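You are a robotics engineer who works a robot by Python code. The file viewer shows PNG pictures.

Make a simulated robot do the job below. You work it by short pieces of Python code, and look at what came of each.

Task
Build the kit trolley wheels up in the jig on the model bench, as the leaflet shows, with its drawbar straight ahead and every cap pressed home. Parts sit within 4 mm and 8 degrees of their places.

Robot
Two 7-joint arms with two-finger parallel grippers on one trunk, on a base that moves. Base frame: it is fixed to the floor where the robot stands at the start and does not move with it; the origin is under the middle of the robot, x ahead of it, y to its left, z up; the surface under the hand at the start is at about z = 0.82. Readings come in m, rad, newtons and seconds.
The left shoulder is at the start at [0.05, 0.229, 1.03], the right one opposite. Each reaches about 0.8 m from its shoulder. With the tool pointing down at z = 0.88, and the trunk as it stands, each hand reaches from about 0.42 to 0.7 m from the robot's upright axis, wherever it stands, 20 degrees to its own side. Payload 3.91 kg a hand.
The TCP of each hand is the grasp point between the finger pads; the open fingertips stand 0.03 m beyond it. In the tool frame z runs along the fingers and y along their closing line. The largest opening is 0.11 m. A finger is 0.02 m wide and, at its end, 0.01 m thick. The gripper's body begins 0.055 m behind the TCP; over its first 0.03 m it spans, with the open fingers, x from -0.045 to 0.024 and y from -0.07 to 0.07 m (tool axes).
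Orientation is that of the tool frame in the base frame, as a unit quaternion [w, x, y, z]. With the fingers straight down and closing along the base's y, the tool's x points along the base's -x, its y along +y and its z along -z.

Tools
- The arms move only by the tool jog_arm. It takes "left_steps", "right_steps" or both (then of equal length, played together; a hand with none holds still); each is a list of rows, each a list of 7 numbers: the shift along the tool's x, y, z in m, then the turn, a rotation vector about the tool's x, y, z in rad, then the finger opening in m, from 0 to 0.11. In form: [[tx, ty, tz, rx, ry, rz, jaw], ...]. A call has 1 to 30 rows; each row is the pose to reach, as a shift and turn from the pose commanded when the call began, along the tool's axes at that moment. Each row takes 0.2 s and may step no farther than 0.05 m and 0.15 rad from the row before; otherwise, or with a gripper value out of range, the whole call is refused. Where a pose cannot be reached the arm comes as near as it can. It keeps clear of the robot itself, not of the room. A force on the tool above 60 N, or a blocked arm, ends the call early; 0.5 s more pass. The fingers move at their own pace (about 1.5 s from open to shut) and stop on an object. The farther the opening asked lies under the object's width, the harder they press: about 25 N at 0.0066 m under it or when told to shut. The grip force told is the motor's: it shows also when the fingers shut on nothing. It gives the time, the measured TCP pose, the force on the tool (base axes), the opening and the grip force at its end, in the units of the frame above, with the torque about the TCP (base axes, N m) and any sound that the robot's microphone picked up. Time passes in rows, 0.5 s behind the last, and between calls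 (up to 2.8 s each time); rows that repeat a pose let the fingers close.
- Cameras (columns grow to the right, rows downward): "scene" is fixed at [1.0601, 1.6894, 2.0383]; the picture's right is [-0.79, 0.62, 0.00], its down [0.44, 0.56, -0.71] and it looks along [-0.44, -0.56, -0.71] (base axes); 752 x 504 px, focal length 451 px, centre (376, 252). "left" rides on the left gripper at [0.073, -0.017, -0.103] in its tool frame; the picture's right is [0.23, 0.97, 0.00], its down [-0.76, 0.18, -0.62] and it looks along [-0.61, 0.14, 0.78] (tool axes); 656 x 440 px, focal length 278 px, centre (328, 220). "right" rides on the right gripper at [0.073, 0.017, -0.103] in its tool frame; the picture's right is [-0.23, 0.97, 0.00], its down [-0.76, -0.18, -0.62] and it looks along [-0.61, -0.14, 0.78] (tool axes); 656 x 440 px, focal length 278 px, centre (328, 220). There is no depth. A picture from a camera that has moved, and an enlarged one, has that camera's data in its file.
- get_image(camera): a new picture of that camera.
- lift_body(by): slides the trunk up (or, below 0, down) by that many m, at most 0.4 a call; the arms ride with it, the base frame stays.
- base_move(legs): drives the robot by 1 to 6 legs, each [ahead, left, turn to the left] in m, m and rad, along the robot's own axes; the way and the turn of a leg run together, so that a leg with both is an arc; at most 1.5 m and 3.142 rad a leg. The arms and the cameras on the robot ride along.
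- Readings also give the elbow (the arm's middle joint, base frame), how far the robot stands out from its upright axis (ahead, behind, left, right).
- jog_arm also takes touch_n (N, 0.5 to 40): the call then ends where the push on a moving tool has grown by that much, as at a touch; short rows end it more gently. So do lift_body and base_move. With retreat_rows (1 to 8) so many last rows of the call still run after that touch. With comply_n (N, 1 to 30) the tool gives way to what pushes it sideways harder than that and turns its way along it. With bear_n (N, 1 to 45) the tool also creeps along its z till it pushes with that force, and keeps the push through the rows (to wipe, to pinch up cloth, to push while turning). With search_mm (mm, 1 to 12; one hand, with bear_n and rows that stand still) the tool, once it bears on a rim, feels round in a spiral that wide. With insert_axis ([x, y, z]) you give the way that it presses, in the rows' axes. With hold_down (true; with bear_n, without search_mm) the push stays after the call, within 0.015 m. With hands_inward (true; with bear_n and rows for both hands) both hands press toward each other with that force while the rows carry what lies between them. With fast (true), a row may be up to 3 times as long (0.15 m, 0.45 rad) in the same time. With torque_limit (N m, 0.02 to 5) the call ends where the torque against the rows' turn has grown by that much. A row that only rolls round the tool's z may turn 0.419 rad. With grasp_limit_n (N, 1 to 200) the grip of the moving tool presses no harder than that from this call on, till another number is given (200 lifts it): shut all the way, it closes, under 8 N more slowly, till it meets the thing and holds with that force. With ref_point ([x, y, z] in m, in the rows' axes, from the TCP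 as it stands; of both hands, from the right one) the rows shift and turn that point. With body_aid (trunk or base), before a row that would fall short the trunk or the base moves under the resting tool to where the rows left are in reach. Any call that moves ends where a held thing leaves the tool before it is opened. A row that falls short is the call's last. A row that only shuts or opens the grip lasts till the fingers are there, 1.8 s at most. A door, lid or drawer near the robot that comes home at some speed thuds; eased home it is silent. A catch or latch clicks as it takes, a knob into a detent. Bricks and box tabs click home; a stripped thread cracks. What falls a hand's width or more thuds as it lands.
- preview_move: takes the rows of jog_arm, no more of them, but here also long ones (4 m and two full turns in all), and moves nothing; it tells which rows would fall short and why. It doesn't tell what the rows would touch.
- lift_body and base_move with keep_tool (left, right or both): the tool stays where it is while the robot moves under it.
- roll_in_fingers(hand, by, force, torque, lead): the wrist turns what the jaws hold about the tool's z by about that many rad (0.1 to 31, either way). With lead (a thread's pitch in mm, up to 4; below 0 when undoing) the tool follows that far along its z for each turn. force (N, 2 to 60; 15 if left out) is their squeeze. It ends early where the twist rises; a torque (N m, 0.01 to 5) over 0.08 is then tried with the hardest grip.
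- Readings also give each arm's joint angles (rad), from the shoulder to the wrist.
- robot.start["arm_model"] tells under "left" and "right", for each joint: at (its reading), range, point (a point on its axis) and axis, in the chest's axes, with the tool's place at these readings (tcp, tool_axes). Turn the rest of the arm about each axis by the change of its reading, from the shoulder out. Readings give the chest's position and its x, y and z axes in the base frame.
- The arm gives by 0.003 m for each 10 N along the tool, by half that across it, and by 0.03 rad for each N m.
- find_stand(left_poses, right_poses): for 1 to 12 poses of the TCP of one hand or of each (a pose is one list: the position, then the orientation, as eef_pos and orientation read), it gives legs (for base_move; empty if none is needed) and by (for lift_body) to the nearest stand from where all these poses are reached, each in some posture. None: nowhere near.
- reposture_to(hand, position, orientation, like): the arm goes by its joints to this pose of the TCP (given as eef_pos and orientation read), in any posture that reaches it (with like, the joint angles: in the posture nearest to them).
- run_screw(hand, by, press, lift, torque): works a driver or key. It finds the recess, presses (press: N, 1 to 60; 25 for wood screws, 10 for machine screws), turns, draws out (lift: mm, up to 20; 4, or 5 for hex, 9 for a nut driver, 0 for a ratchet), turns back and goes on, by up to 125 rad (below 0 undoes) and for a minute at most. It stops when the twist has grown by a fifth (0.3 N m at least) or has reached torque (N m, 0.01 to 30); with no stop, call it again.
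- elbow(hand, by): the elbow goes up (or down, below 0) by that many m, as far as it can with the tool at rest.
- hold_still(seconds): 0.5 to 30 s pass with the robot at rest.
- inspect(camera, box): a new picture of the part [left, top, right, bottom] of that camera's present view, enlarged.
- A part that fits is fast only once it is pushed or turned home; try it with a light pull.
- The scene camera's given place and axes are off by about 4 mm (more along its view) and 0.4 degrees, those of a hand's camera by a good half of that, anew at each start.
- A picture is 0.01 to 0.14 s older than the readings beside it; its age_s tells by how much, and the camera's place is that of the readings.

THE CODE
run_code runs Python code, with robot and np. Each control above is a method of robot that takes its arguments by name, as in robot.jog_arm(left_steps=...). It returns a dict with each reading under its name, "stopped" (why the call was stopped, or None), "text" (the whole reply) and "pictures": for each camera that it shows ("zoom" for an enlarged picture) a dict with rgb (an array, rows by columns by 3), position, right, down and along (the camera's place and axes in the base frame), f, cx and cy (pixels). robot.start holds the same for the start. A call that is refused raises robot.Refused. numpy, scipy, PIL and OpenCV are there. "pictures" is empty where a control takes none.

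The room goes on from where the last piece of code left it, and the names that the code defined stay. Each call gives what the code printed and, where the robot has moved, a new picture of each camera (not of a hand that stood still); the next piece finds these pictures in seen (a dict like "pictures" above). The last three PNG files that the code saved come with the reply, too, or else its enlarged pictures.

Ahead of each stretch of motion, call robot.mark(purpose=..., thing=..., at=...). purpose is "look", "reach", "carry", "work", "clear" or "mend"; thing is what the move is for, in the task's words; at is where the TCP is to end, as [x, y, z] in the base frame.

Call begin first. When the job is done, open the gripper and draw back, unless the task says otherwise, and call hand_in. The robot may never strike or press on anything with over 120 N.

Request:
begin()

```text
The code runs in /workdir/runs/start0.
time_s: 0.0
left_eef_pos: [0.3455, -0.07, 1.1035]
left_orientation: [-0.001, -0.001, 1.0, 0.0]
left_force: [0.1, -0.1, 0.4]
left_ft_torque: [0.01, -0.02, -0.01]
left_width: 0.1102
left_grasp_force: 0.0
left_joint angles: [2.044, -0.012, -1.241, 1.381, -1.136, 1.943, -1.587]
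left_elbow: [0.3212, 0.2051, 1.1778]
right_eef_pos: [0.1647, -0.5704, 1.1593]
right_orientation: [0.0, 0.0, 1.0, 0.0]
right_force: [0.0, -0.1, -0.2]
right_ft_torque: [-0.03, -0.01, -0.04]
right_width: 0.11
right_grasp_force: 0.0
right_joint angles: [2.447, 0.141, 1.192, 1.459, 0.709, 1.791, 1.262]
right_elbow: [0.2377, -0.2898, 1.272]
trunk travel left (down, up): [-0.25, 0.253]
robot x, y, heading: [0.002, 0.0029, -0.002]
stands out: [0.398, 0.295, 0.295, 0.641]
chest position: [0.0011, 0.0001, 1.03]
chest axes: [[1.0, 0.0, 0.0], [0.0, 1.0, 0.0], [0.0, 0.0, 1.0]]
at 0 s; pictures: scene, right, left
```

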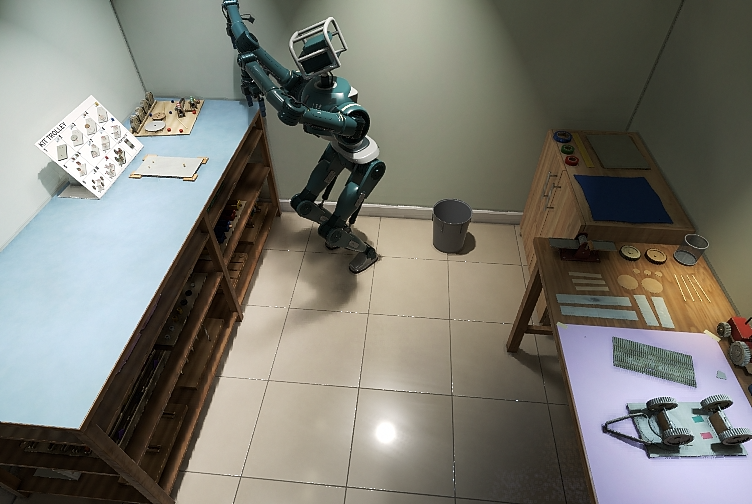

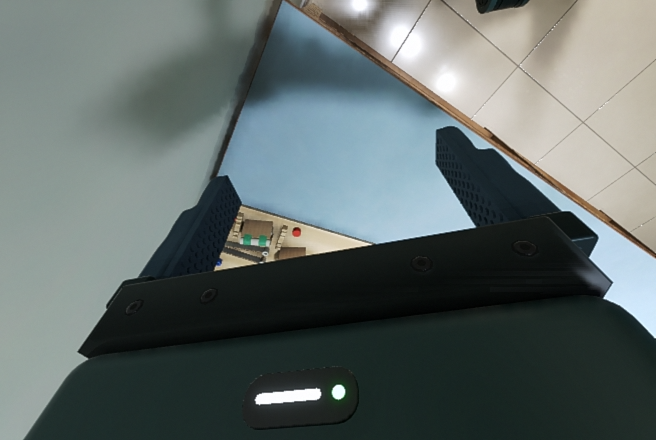

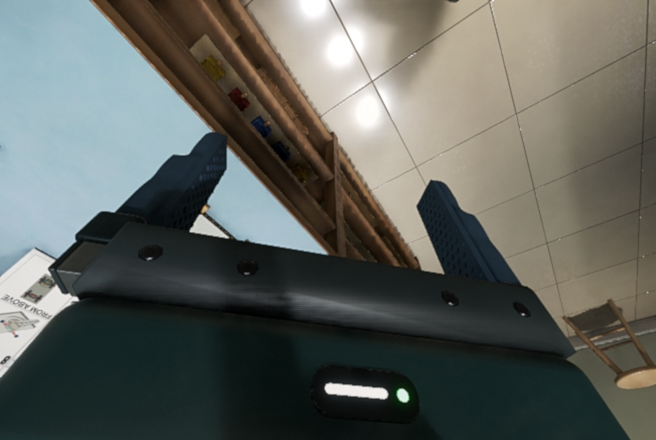

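```python
from PIL import Image
def save(p,name):
    Image.fromarray(np.asarray(p['rgb']).astype('uint8')).save(name)
r=robot.inspect(camera='scene',box=[25,85,155,205]); print(r['text']); save(r['pictures']['zoom'],'a.png')
r=robot.inspect(camera='scene',box=[120,80,230,190]); save(r['pictures']['zoom'],'b.png')
r=robot.inspect(camera='scene',box=[590,370,752,480]); save(r['pictures']['zoom'],'c.png')
print(robot.start.keys())
print(robot.start['arm_model'])
print({k:v for k,v in robot.start['pictures']['scene'].items() if k!='rgb'})
```

```text
4.20 times; it has an f, cx and cy of its own
dict_keys(['stopped', 'text', 'time_s', 'left_eef_pos', 'left_orientation', 'left_force', 'left_ft_torque', 'left_width', 'left_grasp_force', 'left_joint angles', 'left_elbow', 'right_eef_pos', 'right_orientation', 'right_force', 'right_ft_torque', 'right_width', 'right_grasp_force', 'right_joint angles', 'right_elbow', 'trunk travel left (down, up)', 'robot x, y, heading', 'stands out', 'chest position', 'chest axes', 'pictures', 'arm_model'])
{'left': {'at': [2.04291, -0.01169, -1.2418, 1.38003, -1.13534, 1.94325, -1.58668], 'range': [[-1.15192, 2.96706], [-0.40143, 2.56563], [-2.56563, 2.56563], [0.03491, 2.51327], [-2.86234, 2.86234], [-2.00713, 2.00713], [-3.00197, 3.00197]], 'point': [[0.05, 0.1646, 0.0], [0.05, 0.229, 0.0], [0.1328, 0.2279, 0.0423], [0.3229, 0.2064, 0.1466], [0.3424, 0.1204, 0.1894], [0.3455, -0.0696, 0.2637], [0.3455, -0.0696, 0.2087]], 'axis': [[0.0, -1.0, 0.0], [-0.4548, 0.0, 0.8906], [-0.8905, 0.0117, -0.4548], [0.427, -0.3232, -0.8445], [-0.0149, 0.9313, -0.3639], [0.9999, 0.016, 0.0], [0.0, 0.0001, 1.0]], 'slides': [False, False, False, False, False, False, False], 'tcp': [0.3455, -0.0696, 0.0737], 'tool_axes': [[-1.0, -0.0001, 0.0], [-0.0001, 1.0, -0.0001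], [0.0, -0.0001, -1.0]]}, 'right': {'at': [2.44695, 0.1419, 1.19206, 1.45979, 0.7086, 1.79123, 1.26257], 'range': [[-1.15192, 2.96706], [-0.40143, 2.56563], [-2.56563, 2.56563], [0.03491, 2.51327], [-2.86234, 2.86234], [-2.00713, 2.00713], [-3.00197, 3.00197]], 'point': [[0.05, -0.1646, 0.0], [0.05, -0.229, 0.0], [0.1089, -0.2422, 0.0707], [0.2391, -0.2913, 0.2385], [0.2241, -0.3813, 0.2743], [0.1637, -0.571, 0.319], [0.1637, -0.571, 0.264]], 'axis': [[0.0, -1.0, 0.0], [0.7683, 0.0, -0.6401], [0.6337, -0.1415, 0.7606], [0.6804, -0.366, -0.6349], [-0.2958, -0.9298, 0.2191], [0.9529, -0.3031, 0.0001], [0.0, -0.0005, -1.0]], 'slides': [False, False, False, False, False, False, False], 'tcp': [0.1637, -0.5711, 0.129], 'tool_axes': [[-1.0, -0.0002, 0.0], [-0.0002, 1.0, -0.0005], [0.0, -0.0005, -1.0]]}}
{'position': array([1.0601, 1.6894, 2.0383]), 'right': array([-0.786 ,  0.6182,  0.    ]), 'down': array([ 0.4373,  0.556 , -0.7069]), 'along': array([-0.437 , -0.5556, -0.7074]), 'f': 450.9, 'cx': 376.0, 'cy': 252.0, 'age_s': 0.019}
at 0 s; pictures: a.png, b.png, c.png
```

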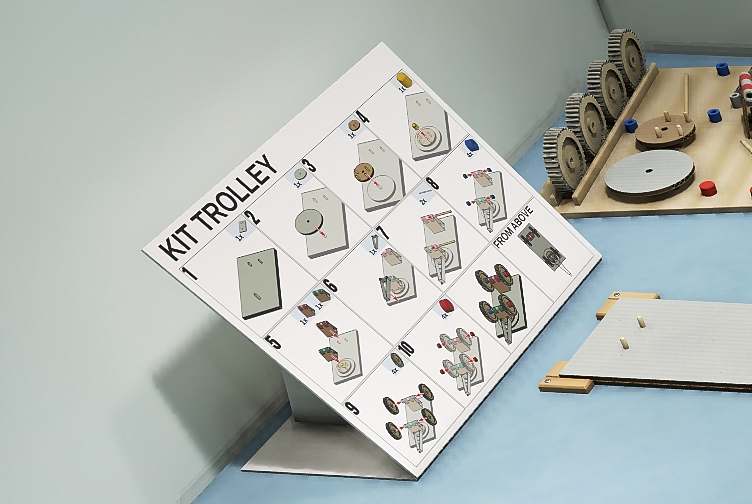

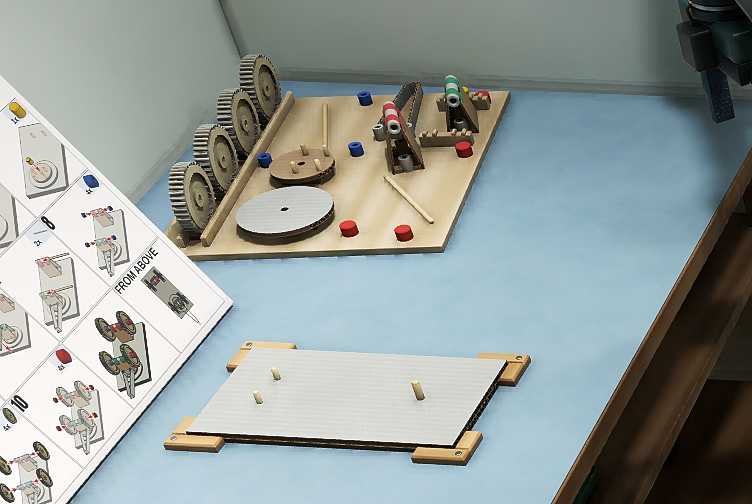

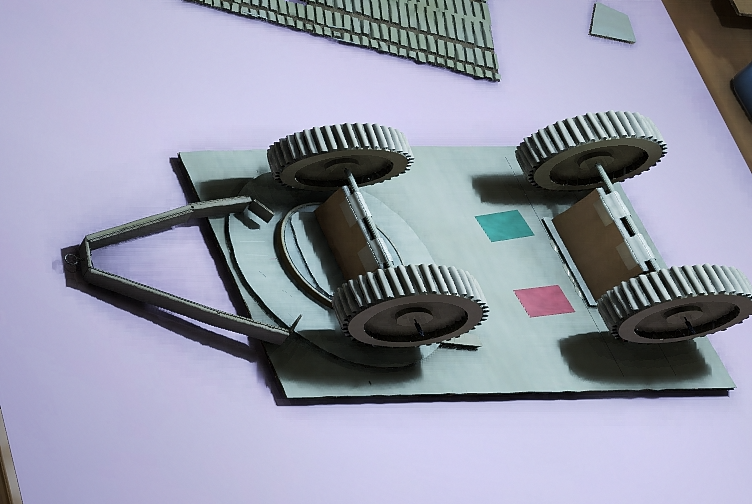

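```python
import cv2
r=robot.inspect(camera='scene',box=[30,92,150,202]); P=r['pictures']['zoom']; print(r['text'],P['rgb'].shape,P['f'],P['cx'],P['cy'])
for b in ([35,110,115,170],[70,95,150,155],[60,140,140,200]):
    r=robot.inspect(camera='scene',box=b); Q=r['pictures']['zoom']; print(r['text'],Q['rgb'].shape,Q['f'],Q['cx'],Q['cy'])
    save(Q,'z%d.png'%b[0])
```

```text
4.58 times; it has an f, cx and cy of its own (504, 752, 3) 2066.2 1686.4 733.1
8.40 times; it has an f, cx and cy of its own (504, 752, 3) 3788.0 2904.4 1192.8
8.40 times; it has an f, cx and cy of its own (504, 752, 3) 3788.0 2610.4 1318.8
8.40 times; it has an f, cx and cy of its own (504, 752, 3) 3788.0 2694.4 940.8
at 0 s; pictures: z35.png, z70.png, z60.png
```

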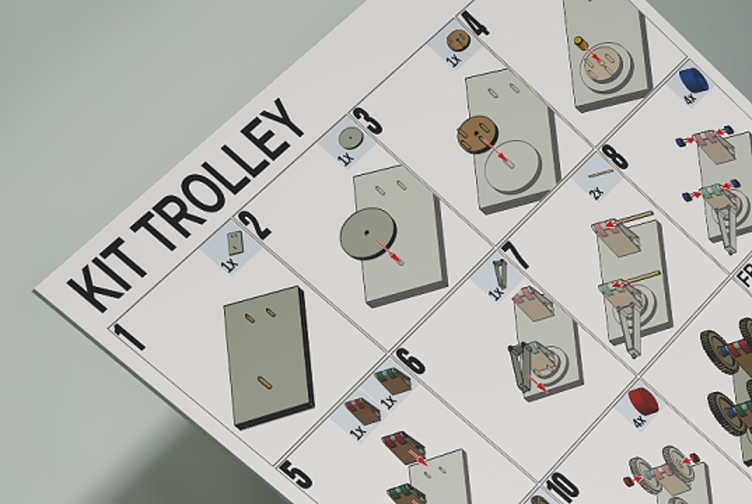

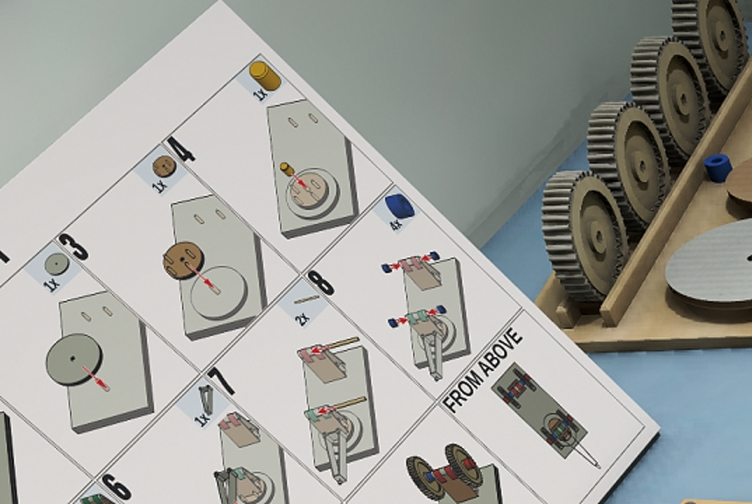

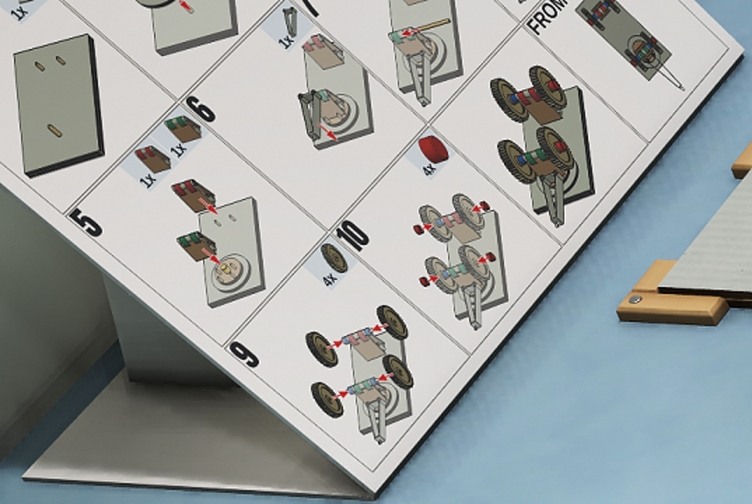

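```python
S0=robot.start['pictures']['scene']
def ray(P,u,v):
    d=P['along']+(u-P['cx'])/P['f']*P['right']+(v-P['cy'])/P['f']*P['down']
    return d/np.linalg.norm(d)
def onz(P,u,v,z):
    d=ray(P,u,v); t=(z-P['position'][2])/d[2]
    return P['position']+t*d
def proj(P,X):
    d=np.asarray(X,float)-P['position']
    M=np.linalg.inv(np.stack([P['right'],P['down'],P['along']],1))
    c=d@M.T
    return np.stack([P['cx']+P['f']*c[...,0]/c[...,2],P['cy']+P['f']*c[...,1]/c[...,2]],-1)
r=robot.inspect(camera='scene',box=[25,85,155,205]); A=r['pictures']['zoom']
cs=np.array([[140,250],[383,42],[603,258],[418,478]],float)
nrm=(cs-[A['cx'],A['cy']])/A['f']
W,H=1800,1500
out=np.zeros((H,W,3),np.uint8)
for b in ([30,92,155,176],[30,124,155,208]):
    Q=robot.inspect(camera='scene',box=b)['pictures']['zoom']
    src=(nrm*Q['f']+[Q['cx'],Q['cy']]).astype('float32')
    M=cv2.getPerspectiveTransform(src,np.float32([[0,0],[W,0],[W,H],[0,H]]))
    w=cv2.warpPerspective(Q['rgb'],M,(W,H),flags=cv2.INTER_CUBIC)
    m=cv2.warpPerspective(np.full(Q['rgb'].shape[:2],255,np.uint8),M,(W,H))>250
    m=cv2.erode(m.astype('uint8'),np.ones((9,9)))>0
    out[m]=w[m]
Image.fromarray(out).save('leaf.png')
T1=robot.inspect(camera='scene',box=[125,88,175,140])['pictures']['zoom']; save(T1,'t1.png')
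T2=robot.inspect(camera='scene',box=[160,88,210,130])['pictures']['zoom']; save(T2,'t2.png')
```

```text
at 0 s; pictures: leaf.png, t1.png, t2.png
```

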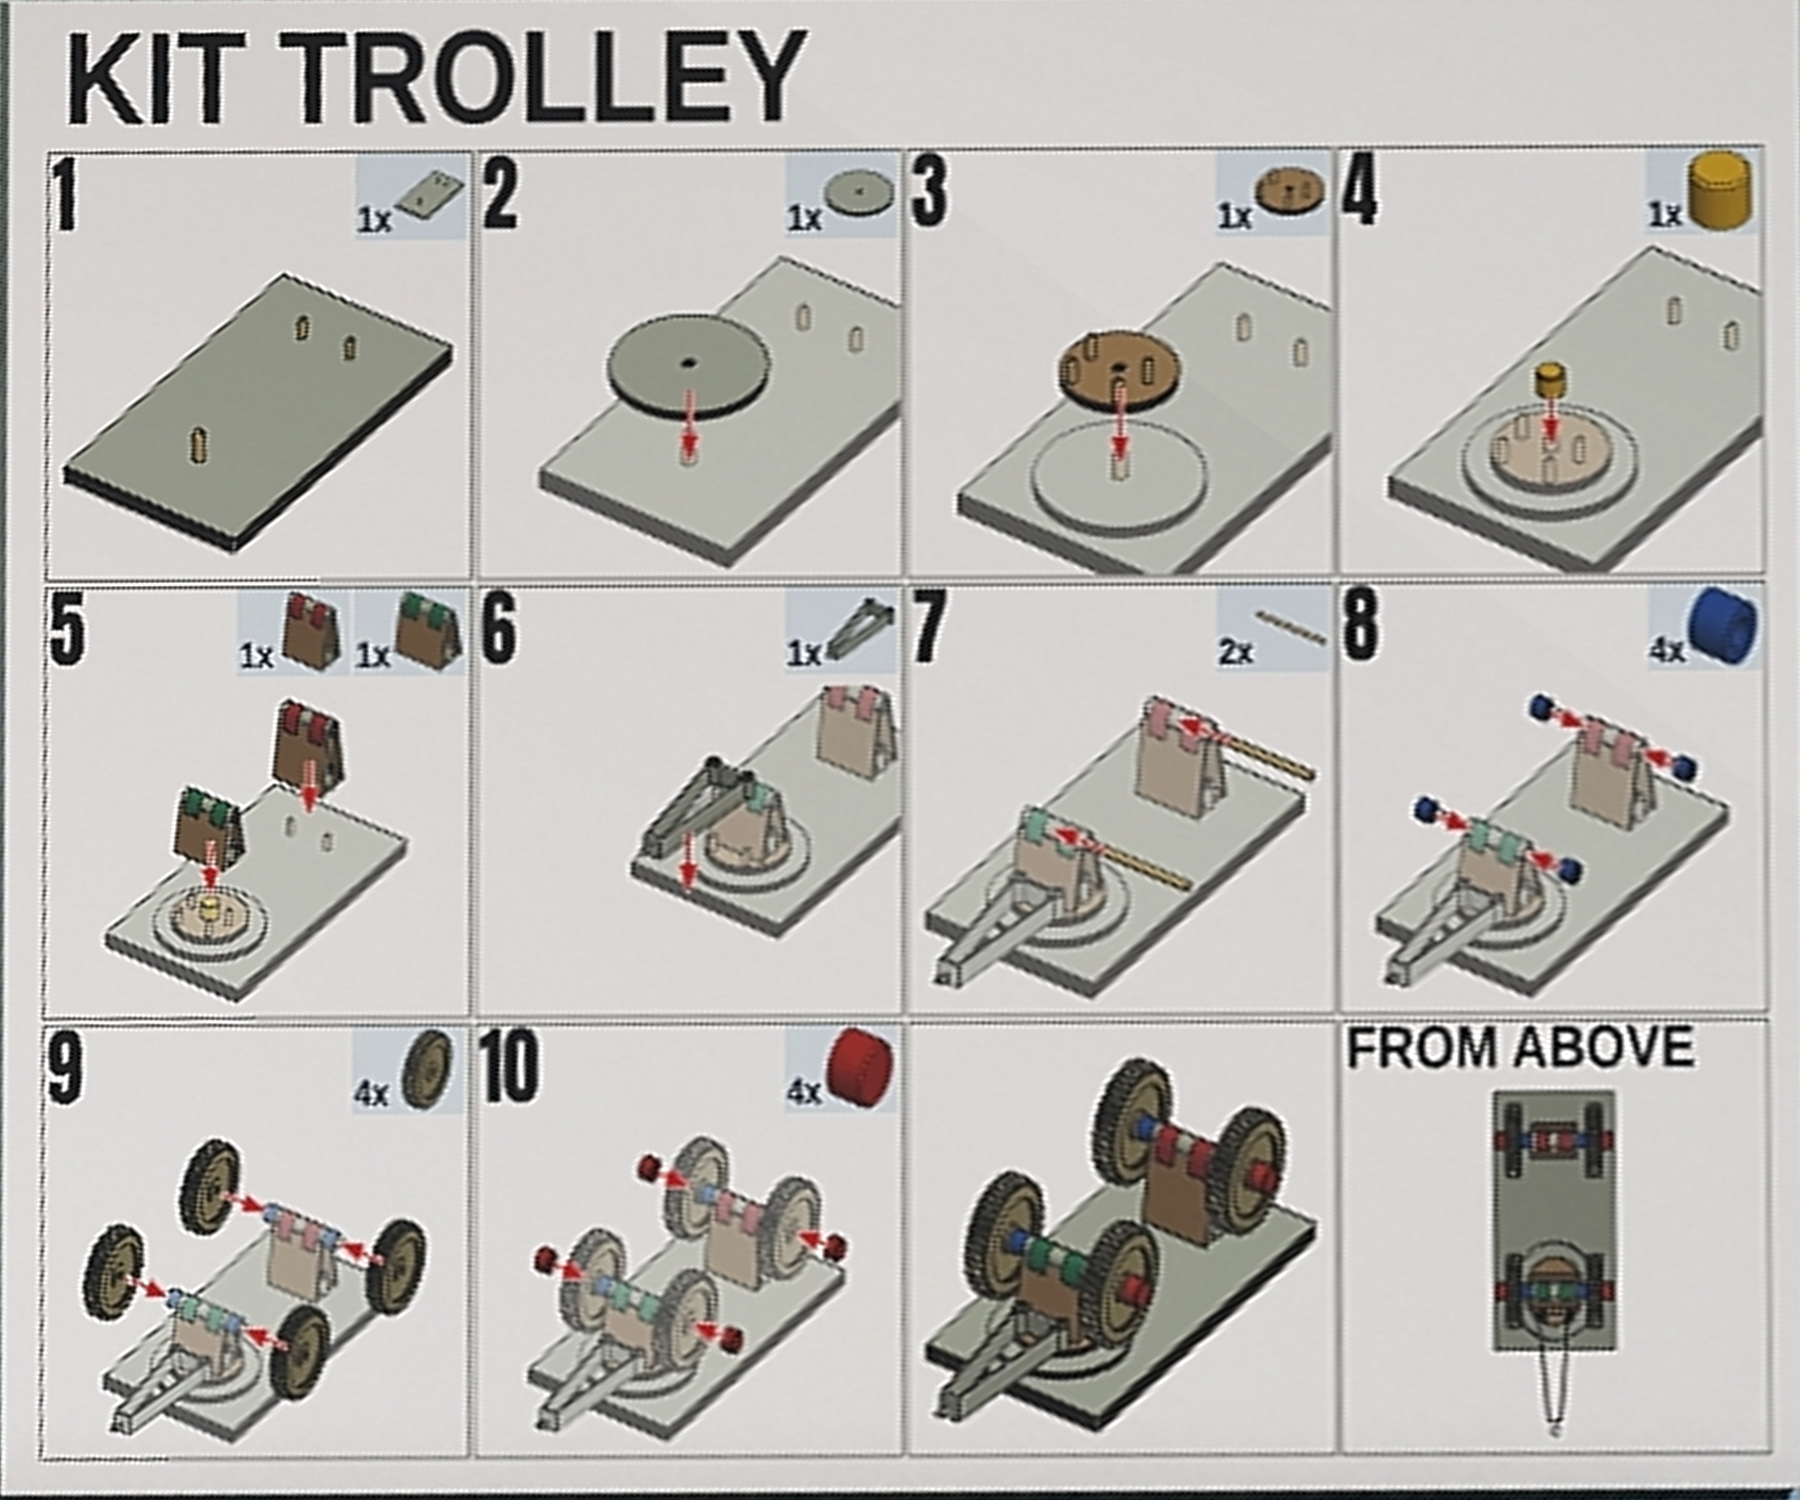

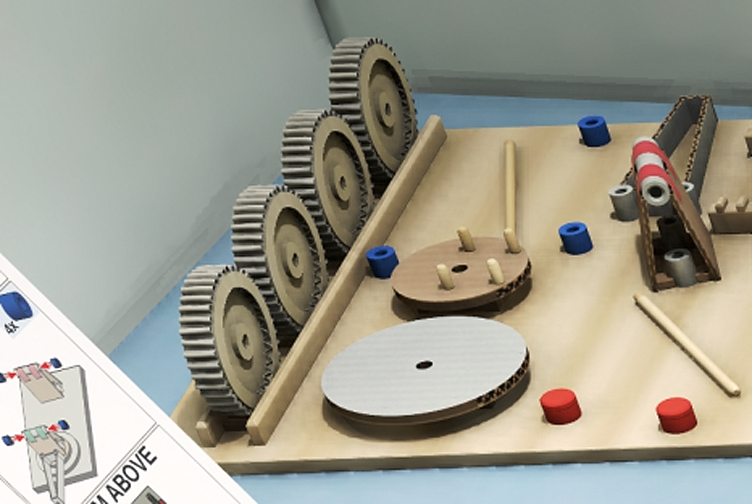

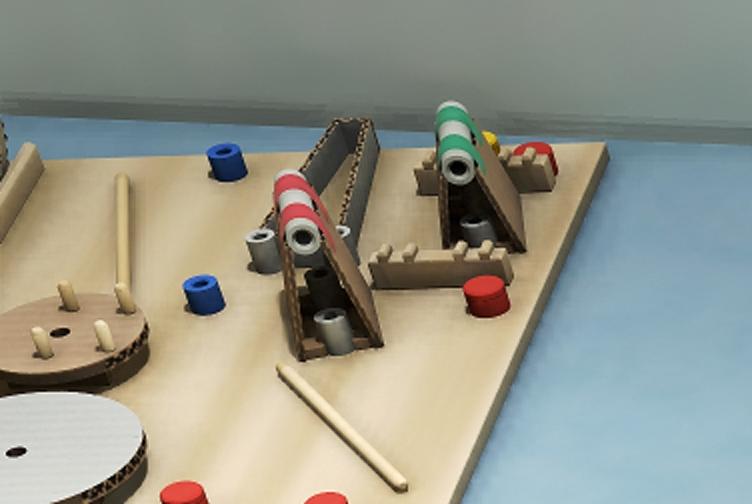

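```python
def ortho(P,z,x0,x1,y0,y1,res,interp=cv2.INTER_CUBIC):
    # image: up = +x, left = +y
    xs=np.arange(x1,x0,-res); ys=np.arange(y1,y0,-res)
    X,Y=np.meshgrid(xs,ys,indexing='ij')
    uv=proj(P,np.stack([X,Y,np.full_like(X,z)],-1)).astype('float32')
    return cv2.remap(np.ascontiguousarray(P['rgb']),uv[...,0]-0.5,uv[...,1]-0.5,interp)
def grid(img,x0,x1,y0,y1,res,step):
    img=img.copy()
    for x in np.arange(np.ceil(x0/step)*step,x1,step):
        r=int(round((x1-x)/res)); cv2.line(img,(0,r),(img.shape[1],r),(255,255,0),1); cv2.putText(img,'x%.2f'%x,(2,r-2),0,0.4,(255,0,0),1)
    for y in np.arange(np.ceil(y0/step)*step,y1,step):
        c=int(round((y1-y)/res)); cv2.line(img,(c,0),(c,img.shape[0]),(255,255,0),1); cv2.putText(img,'y%.2f'%y,(c+2,12),0,0.4,(255,0,0),1)
    return img
o=ortho(S0,0.82,-0.8,2.0,-1.4,2.2,0.003); Image.fromarray(grid(o,-0.8,2.0,-1.4,2.2,0.003,0.2)).save('a.png')
B=robot.inspect(camera='scene',box=[110,90,235,190])['pictures']['zoom']
bb=(0.0,1.0,-1.2,-0.1)
o=ortho(B,0.83,*bb,0.001); Image.fromarray(grid(o,*bb,0.001,0.1)).save('b.png')
```

```text
at 0 s; pictures: a.png, b.png
```

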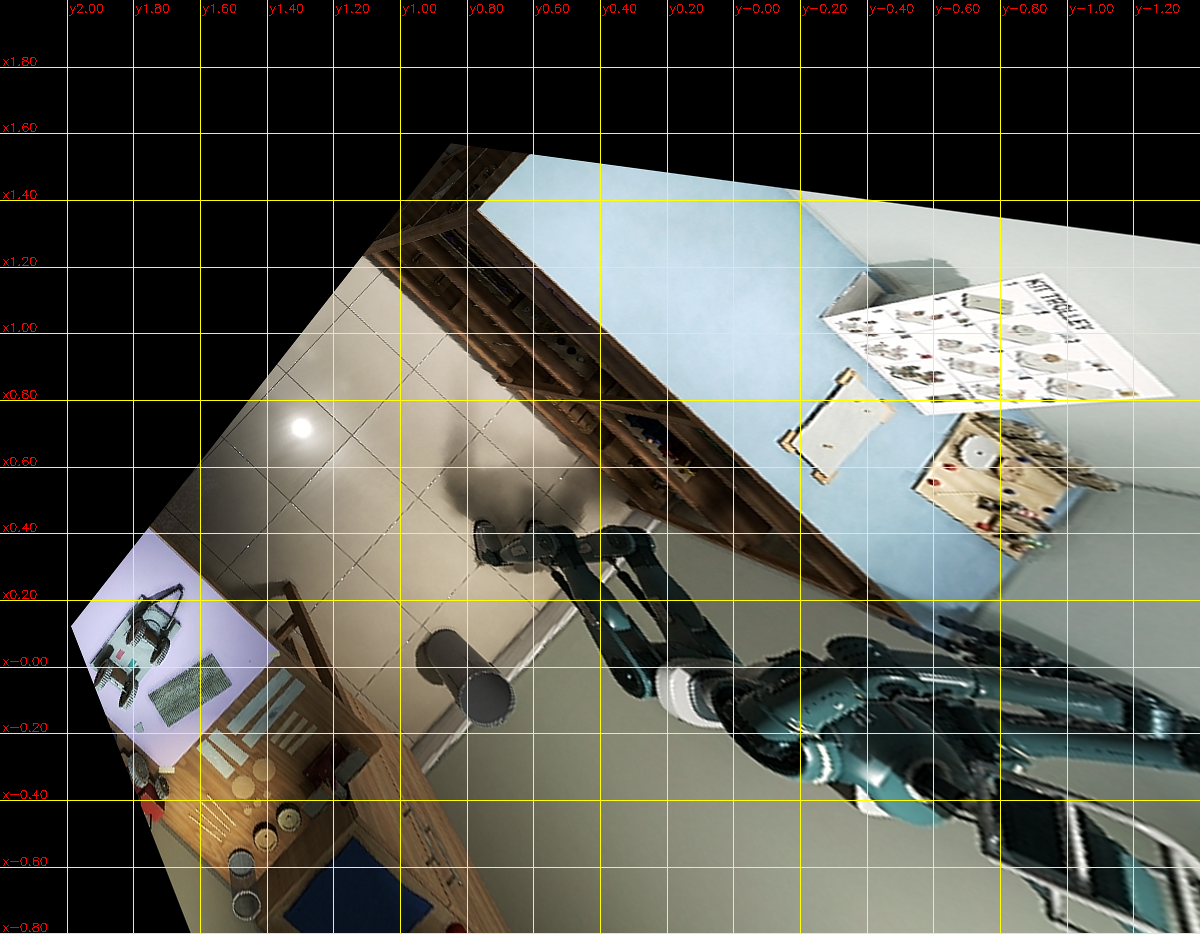

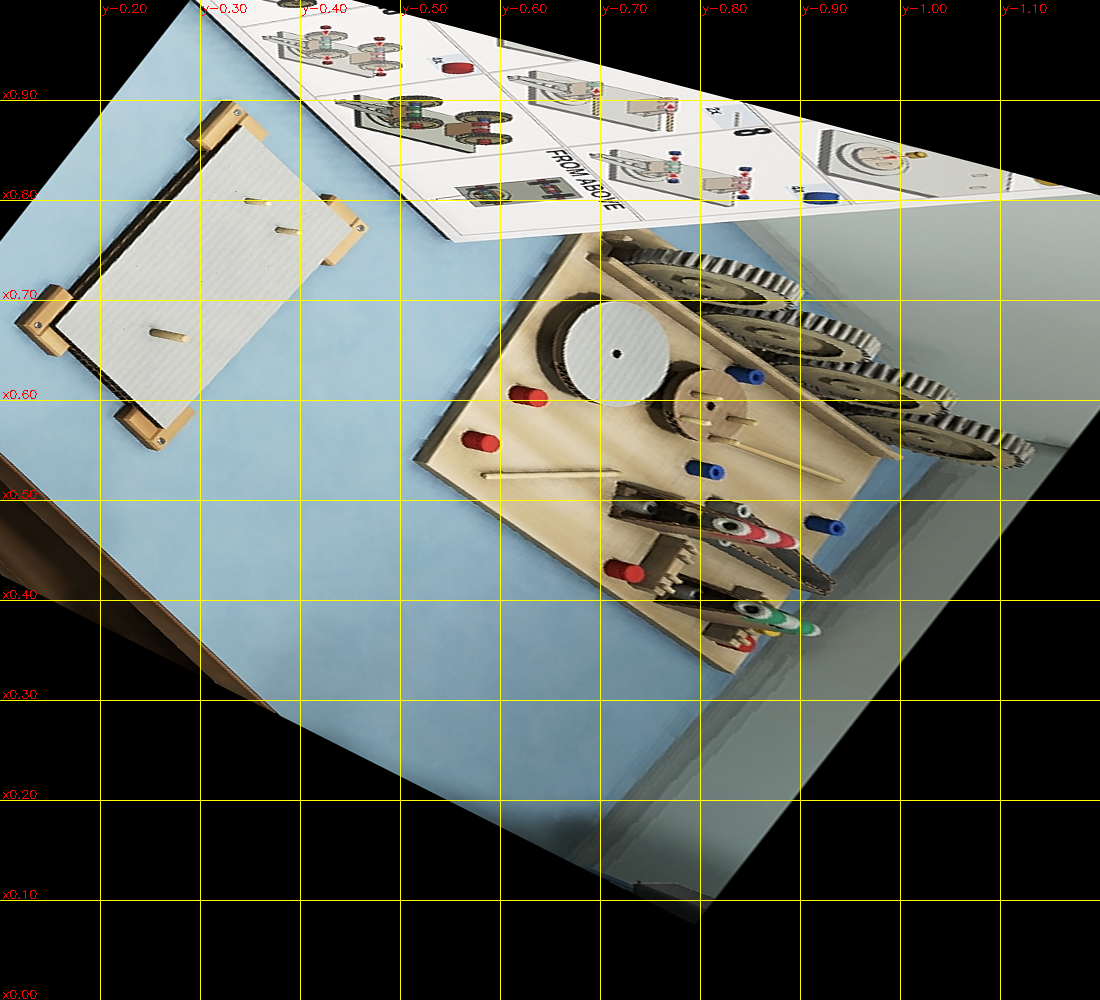

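```python
E1=onz(S0,82,428,0.82); E2=onz(S0,259,110,0.82); print(E1,E2,np.degrees(np.arctan2(*(E1-E2)[[1,0]])))
TH=np.arctan2(*(E1-E2)[[1,0]])-np.pi/2
ea=np.array([np.cos(TH),np.sin(TH),0]); eb=np.array([-np.sin(TH),np.cos(TH),0]); ez=np.array([0,0,1.])
RB=np.stack([ea,eb,ez],1)
def toB(X): return np.asarray(X,float)@RB
def frB(X): return np.asarray(X,float)@RB.T
def PB(P):
    Q=dict(P)
    for k in('position','right','down','along'): Q[k]=toB(P[k])
    return Q
print(np.degrees(TH),toB(E1),toB(E2))
bb=(0.4,1.3,-0.55,0.65)
o=ortho(PB(B),0.83,*bb,0.001); Image.fromarray(grid(o,*bb,0.001,0.1)).save('b.png')
R1=robot.inspect(camera='scene',box=[200,0,440,290])['pictures']['zoom']; save(R1,'a.png')
bb=(-0.8,1.3,-0.8,1.0)
o=ortho(PB(S0),0.0,*bb,0.002); Image.fromarray(grid(o,*bb,0.002,0.2)).save('c.png')
```

```text
[1.36511529 0.77051186 0.82      ] [ 0.12832928 -0.5500516   0.82      ] 46.876309314545395
-43.123690685454605 [0.46966681 1.49554049 0.82      ] [ 0.46966681 -0.31374873  0.82      ]
at 0 s; pictures: b.png, a.png, c.png
```

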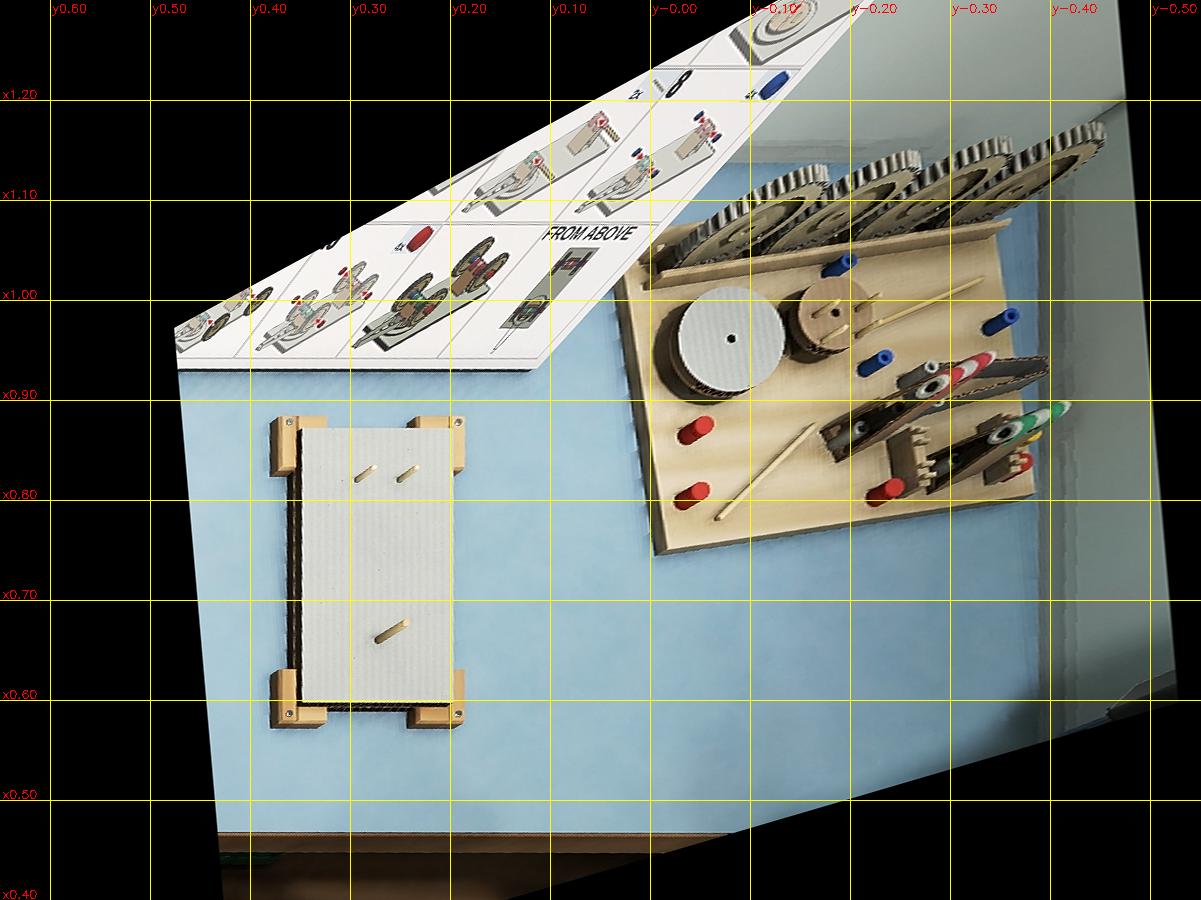

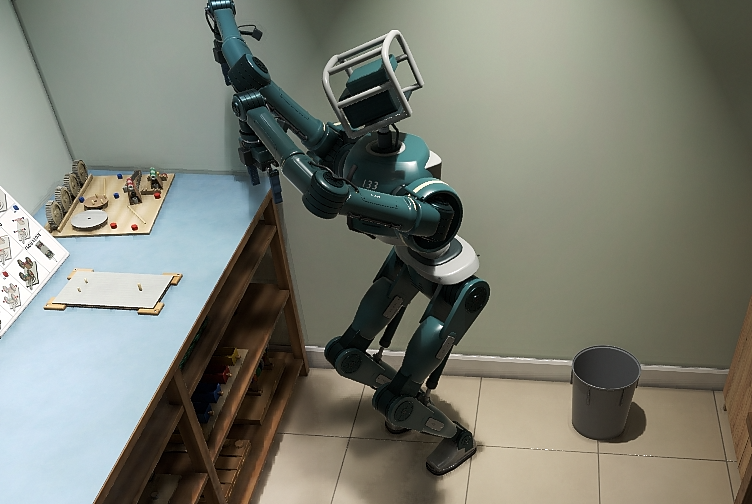

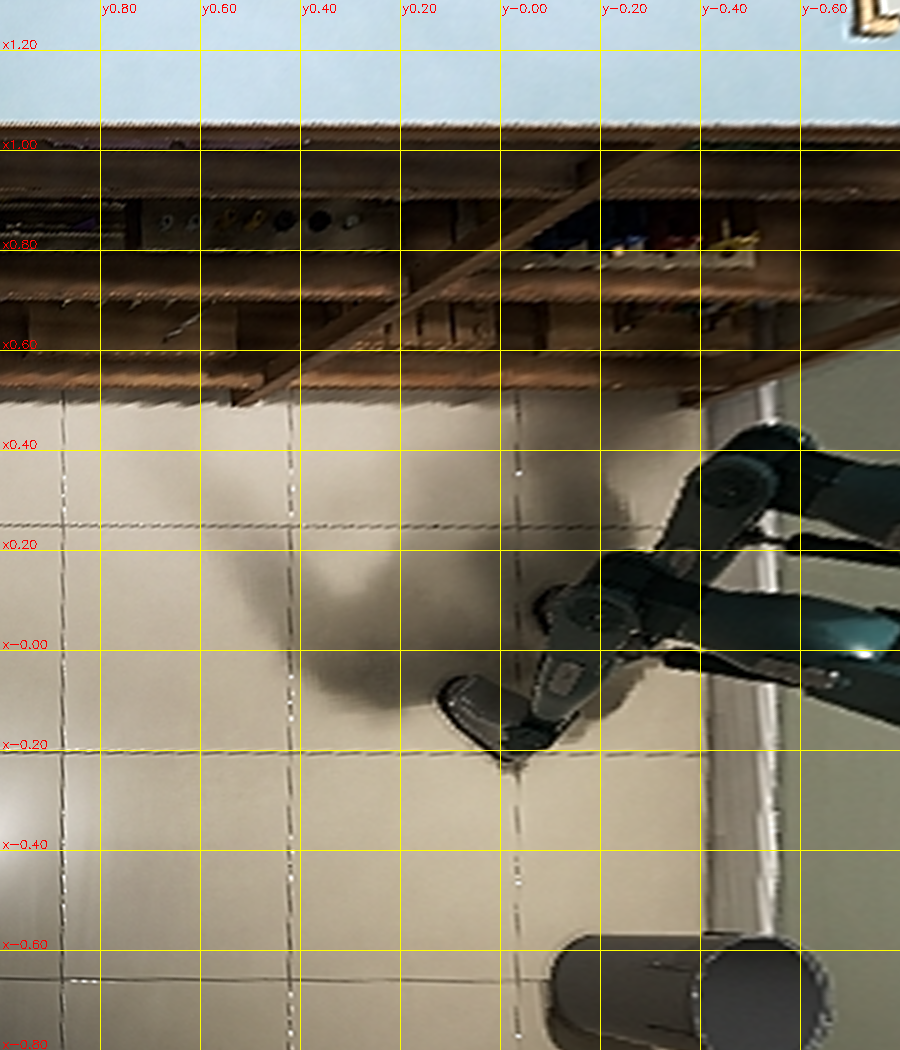

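```python
R2=robot.inspect(camera='scene',box=[270,130,420,285])['pictures']['zoom']; 
def ony(P,u,v,y):
    d=ray(P,u,v); t=(y-P['position'][1])/d[1]
    return P['position']+t*d
img=R2['rgb'].copy()
for y,col in((0.135,(255,255,0)),):
  for x in np.arange(-0.3,0.41,0.1):
    a=proj(R2,[x,y,0]);b=proj(R2,[x,y,1.0]); cv2.line(img,tuple(a.astype(int)),tuple(b.astype(int)),col,1); cv2.putText(img,'%.1f'%x,tuple(a.astype(int)),0,0.4,(255,0,0),1)
  for z in np.arange(0,1.01,0.2):
    a=proj(R2,[-0.3,y,z]);b=proj(R2,[0.4,y,z]); cv2.line(img,tuple(a.astype(int)),tuple(b.astype(int)),col,1); cv2.putText(img,'z%.1f'%z,tuple(a.astype(int)),0,0.4,(255,0,0),1)
Image.fromarray(img).resize((1504,1008),Image.BICUBIC).save('a.png')
from scipy.spatial.transform import Rotation as Rot
def q2R(q): return Rot.from_quat([q[1],q[2],q[3],q[0]]).as_matrix()
def R2q(R):
    q=Rot.from_matrix(R).as_quat(); return [float(q[3]),float(q[0]),float(q[1]),float(q[2])]
def Rz(t): return Rot.from_rotvec([0,0,t]).as_matrix()
def Ry(t): return Rot.from_rotvec([0,t,0]).as_matrix()
def Rx(t): return Rot.from_rotvec([t,0,0]).as_matrix()
RD=np.diag([-1.,1,-1])
for pts in ([[1.05,-0.31,0.90]],[[1.05,-0.05,0.90]],[[1.02,-0.18,0.865]],[[0.95,-0.06,0.865]]):
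  for yaw in (0,90):
    poses=[list(frB(p))+R2q(RB@Rz(np.radians(yaw))@RD) for p in pts]
    r=robot.find_stand(right_poses=poses); print(pts,yaw,r['text'])
```

```text
[[1.05, -0.31, 0.9]] 0 legs: None
by: None
[[1.05, -0.31, 0.9]] 90 legs: None
by: None
[[1.05, -0.05, 0.9]] 0 legs: None
by: None
[[1.05, -0.05, 0.9]] 90 legs: None
by: None
[[1.02, -0.18, 0.865]] 0 legs: None
by: None
[[1.02, -0.18, 0.865]] 90 legs: None
by: None
[[0.95, -0.06, 0.865]] 0 legs: [[0.15, -0.075, 0.0], [0.0, 0.0, 0.262]]
by: 0.0
[[0.95, -0.06, 0.865]] 90 legs: [[0.15, -0.075, 0.0], [0.0, 0.0, 0.262]]
by: 0.0
at 0 s; pictures: scene, a.png
```

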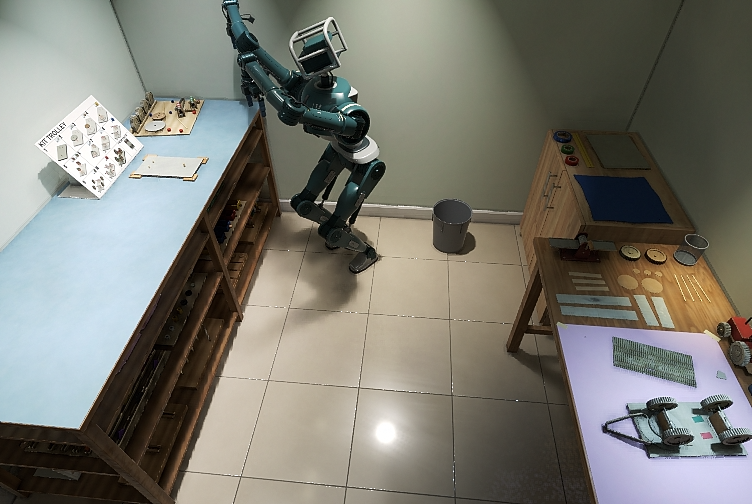

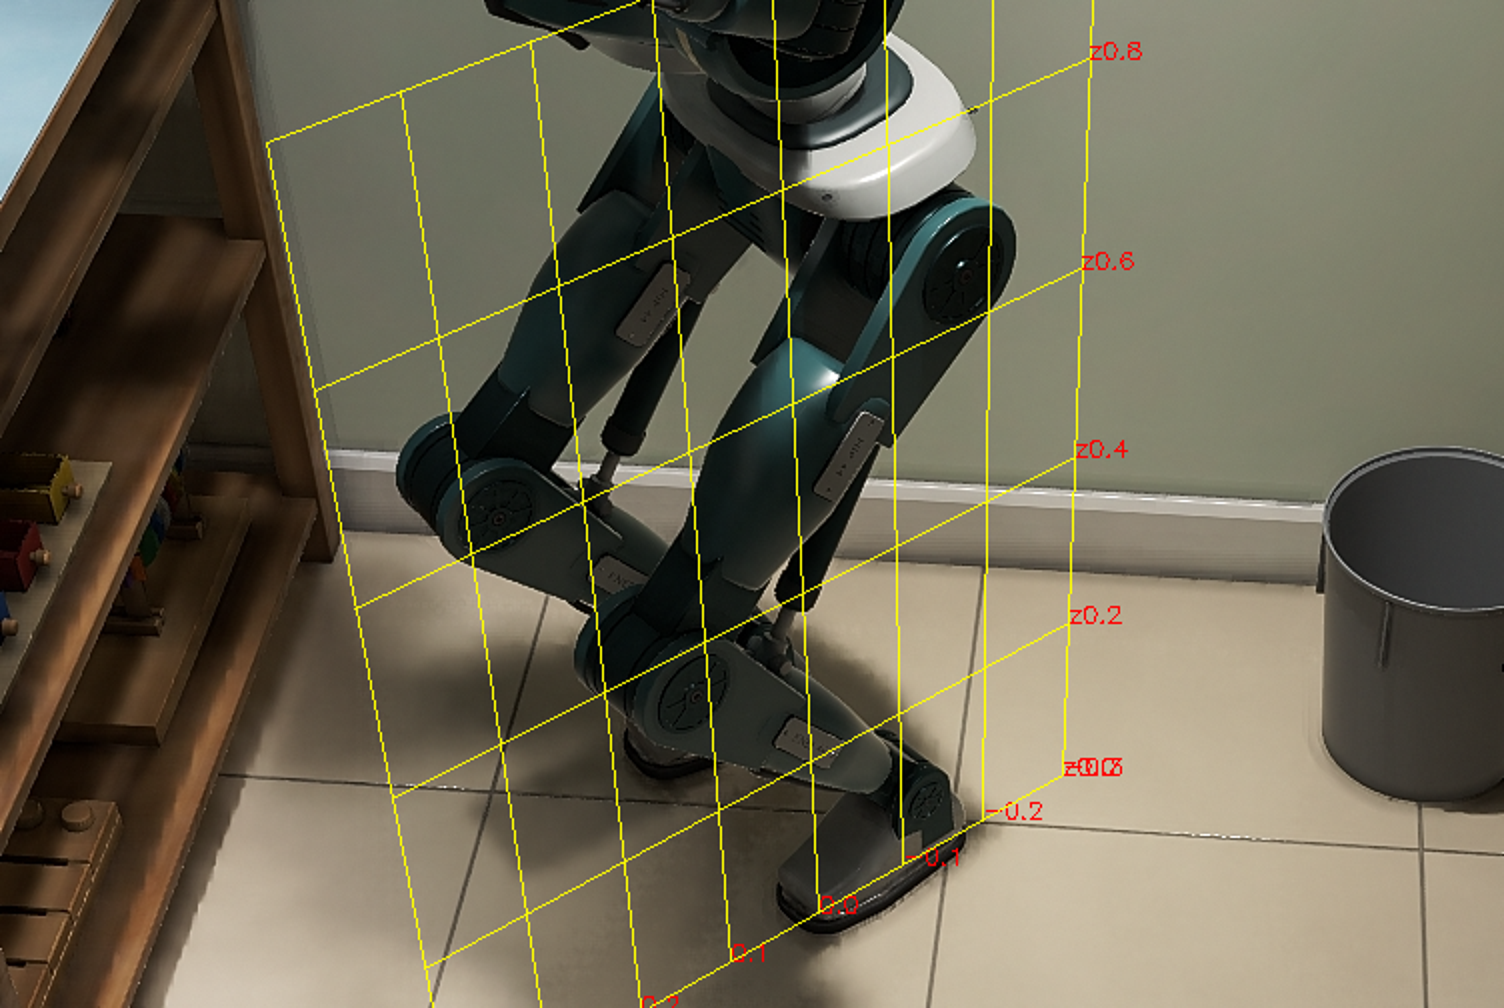

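```python
def stand_of(r):
    if r['legs'] is None: return None
    x,y,h=0.002,0.0029,-0.002
    for a,l,t in r['legs']:
        if abs(t)<1e-6: dx,dy=a,l
        else:
            dx=(a*np.sin(t)-l*(1-np.cos(t)))/t; dy=(a*(1-np.cos(t))+l*np.sin(t))/t
        x+=dx*np.cos(h)-dy*np.sin(h); y+=dx*np.sin(h)+dy*np.cos(h); h+=t
    p=toB([x,y,0]); return np.round([p[0],p[1],np.degrees(h-TH),r['by']],3)
import time
t=time.time()
for a in (0.9,0.95,0.98,1.0,1.02,1.05):
  for tilt in (0,20,40):
    poses=[list(frB([a,-0.15,0.88]))+R2q(RB@Ry(-np.radians(tilt))@RD)]
    r=robot.find_stand(right_poses=poses); print(a,tilt,stand_of(r))
print(time.time()-t)
```

```text
0.9 0 [ 1.5700e-01 -5.5000e-02  5.8021e+01  0.0000e+00]
0.9 20 [ 0.157 -0.055 43.009  0.   ]
0.9 40 [ 0.105 -0.    43.009  0.   ]
0.95 0 [ 1.5700e-01 -5.5000e-02  5.8021e+01  0.0000e+00]
0.95 20 [ 1.5700e-01 -5.5000e-02  5.8021e+01  0.0000e+00]
0.95 40 [ 0.16   0.051 43.009  0.   ]
0.98 0 None
0.98 20 [ 1.5700e-01 -5.5000e-02  5.8021e+01  0.0000e+00]
0.98 40 [ 1.5700e-01 -5.5000e-02  5.8021e+01  0.0000e+00]
1.0 0 None
1.0 20 [ 1.5700e-01 -5.5000e-02  5.8021e+01  0.0000e+00]
1.0 40 [ 1.5700e-01 -5.5000e-02  5.8021e+01  0.0000e+00]
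1.02 0 None
1.02 20 [ 1.5700e-01 -5.5000e-02  5.8021e+01  0.0000e+00]
1.02 40 [ 1.5700e-01 -5.5000e-02  5.8021e+01  0.0000e+00]
1.05 0 None
1.05 20 None
1.05 40 [ 1.5700e-01 -5.5000e-02  5.8021e+01  0.0000e+00]
8.1754789352417
at 0 s; pictures: scene
```

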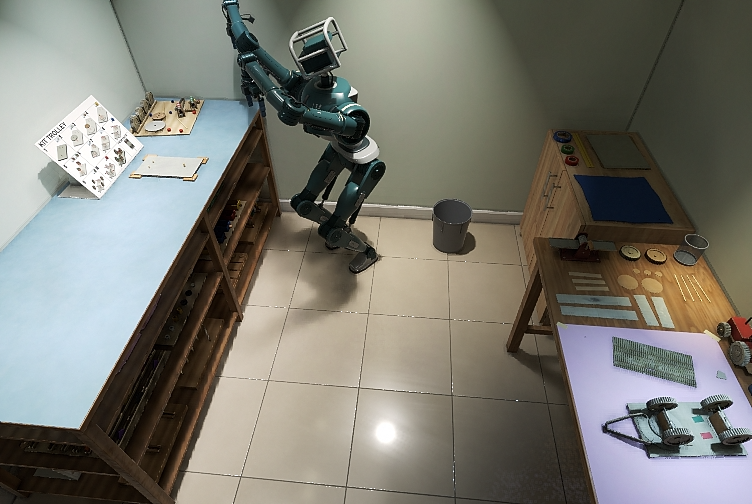

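```python
L0=robot.start['pictures']['left']; R0=robot.start['pictures']['right']
for P in (L0,R0): print({k:v for k,v in P.items() if k!='rgb'})
for z in (0.80,0.82,0.84):
    print(z,'L',[np.round(toB(onz(L0,u,v,z)),3)[:2] for u,v in((90,0),(222,130),(334,256))],
      'R',[np.round(toB(onz(R0,u,v,z)),3)[:2] for u,v in((285,0),(440,110),(655,255),(250,85),(216,175),(242,206),(374,243),(297,232))])
    print('   S',[np.round(toB(onz(B,*proj(PB(B),p),z)),3)[:2] for p in ([0.467,0.3,0.83],[0.806,-0.385,0.83],[0.755,-0.005,0.83],[0.812,-0.243,0.83])])
Z=robot.inspect(camera='right',box=[200,180,380,290])['pictures']['zoom']; save(Z,'a.png')
Z2=robot.inspect(camera='left',box=[0,200,140,380])['pictures']['zoom']; save(Z2,'b.png')
```

```text
{'position': array([ 0.2727, -0.087 ,  1.206 ]), 'right': array([-2.275e-01,  9.738e-01,  6.000e-04]), 'down': array([0.7621, 0.1778, 0.6226]), 'along': array([ 0.6062,  0.1421, -0.7826]), 'f': 277.9, 'cx': 328.0, 'cy': 220.0, 'age_s': 0.033}
{'position': array([ 0.0911, -0.5535,  1.2612]), 'right': array([ 2.265e-01,  9.740e-01, -1.000e-04]), 'down': array([ 0.7624, -0.1772,  0.6224]), 'along': array([ 0.6062, -0.141 , -0.7827]), 'f': 277.9, 'cx': 328.0, 'cy': 220.0, 'age_s': 0.024}
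0.8 L [array([ 0.486, -0.027]), array([0.474, 0.162]), array([0.48 , 0.478])] R [array([ 0.474, -0.39 ]), array([ 0.476, -0.115]), array([0.468, 0.561]), array([ 0.594, -0.394]), array([ 0.774, -0.394]), array([ 0.819, -0.328]), array([ 0.768, -0.034]), array([ 0.826, -0.2  ])]
   S [array([0.488, 0.259]), array([ 0.835, -0.443]), array([ 0.783, -0.054]), array([ 0.842, -0.298])]
0.82 L [array([ 0.474, -0.02 ]), array([0.463, 0.16 ]), array([0.469, 0.461])] R [array([ 0.472, -0.388]), array([ 0.474, -0.125]), array([0.467, 0.522]), array([ 0.587, -0.391]), array([ 0.76 , -0.392]), array([ 0.802, -0.329]), array([ 0.754, -0.048]), array([ 0.809, -0.206])]
   S [array([0.474, 0.286]), array([ 0.816, -0.404]), array([ 0.764, -0.021]), array([ 0.822, -0.261])]
0.84 L [array([ 0.463, -0.013]), array([0.452, 0.158]), array([0.459, 0.443])] R [array([ 0.471, -0.386]), array([ 0.473, -0.135]), array([0.466, 0.483]), array([ 0.581, -0.389]), array([ 0.746, -0.39 ]), array([ 0.786, -0.329]), array([ 0.74 , -0.061]), array([ 0.793, -0.213])]
   S [array([0.46 , 0.314]), array([ 0.796, -0.366]), array([0.746, 0.011]), array([ 0.802, -0.225])]
at 0 s; pictures: a.png, b.png
```

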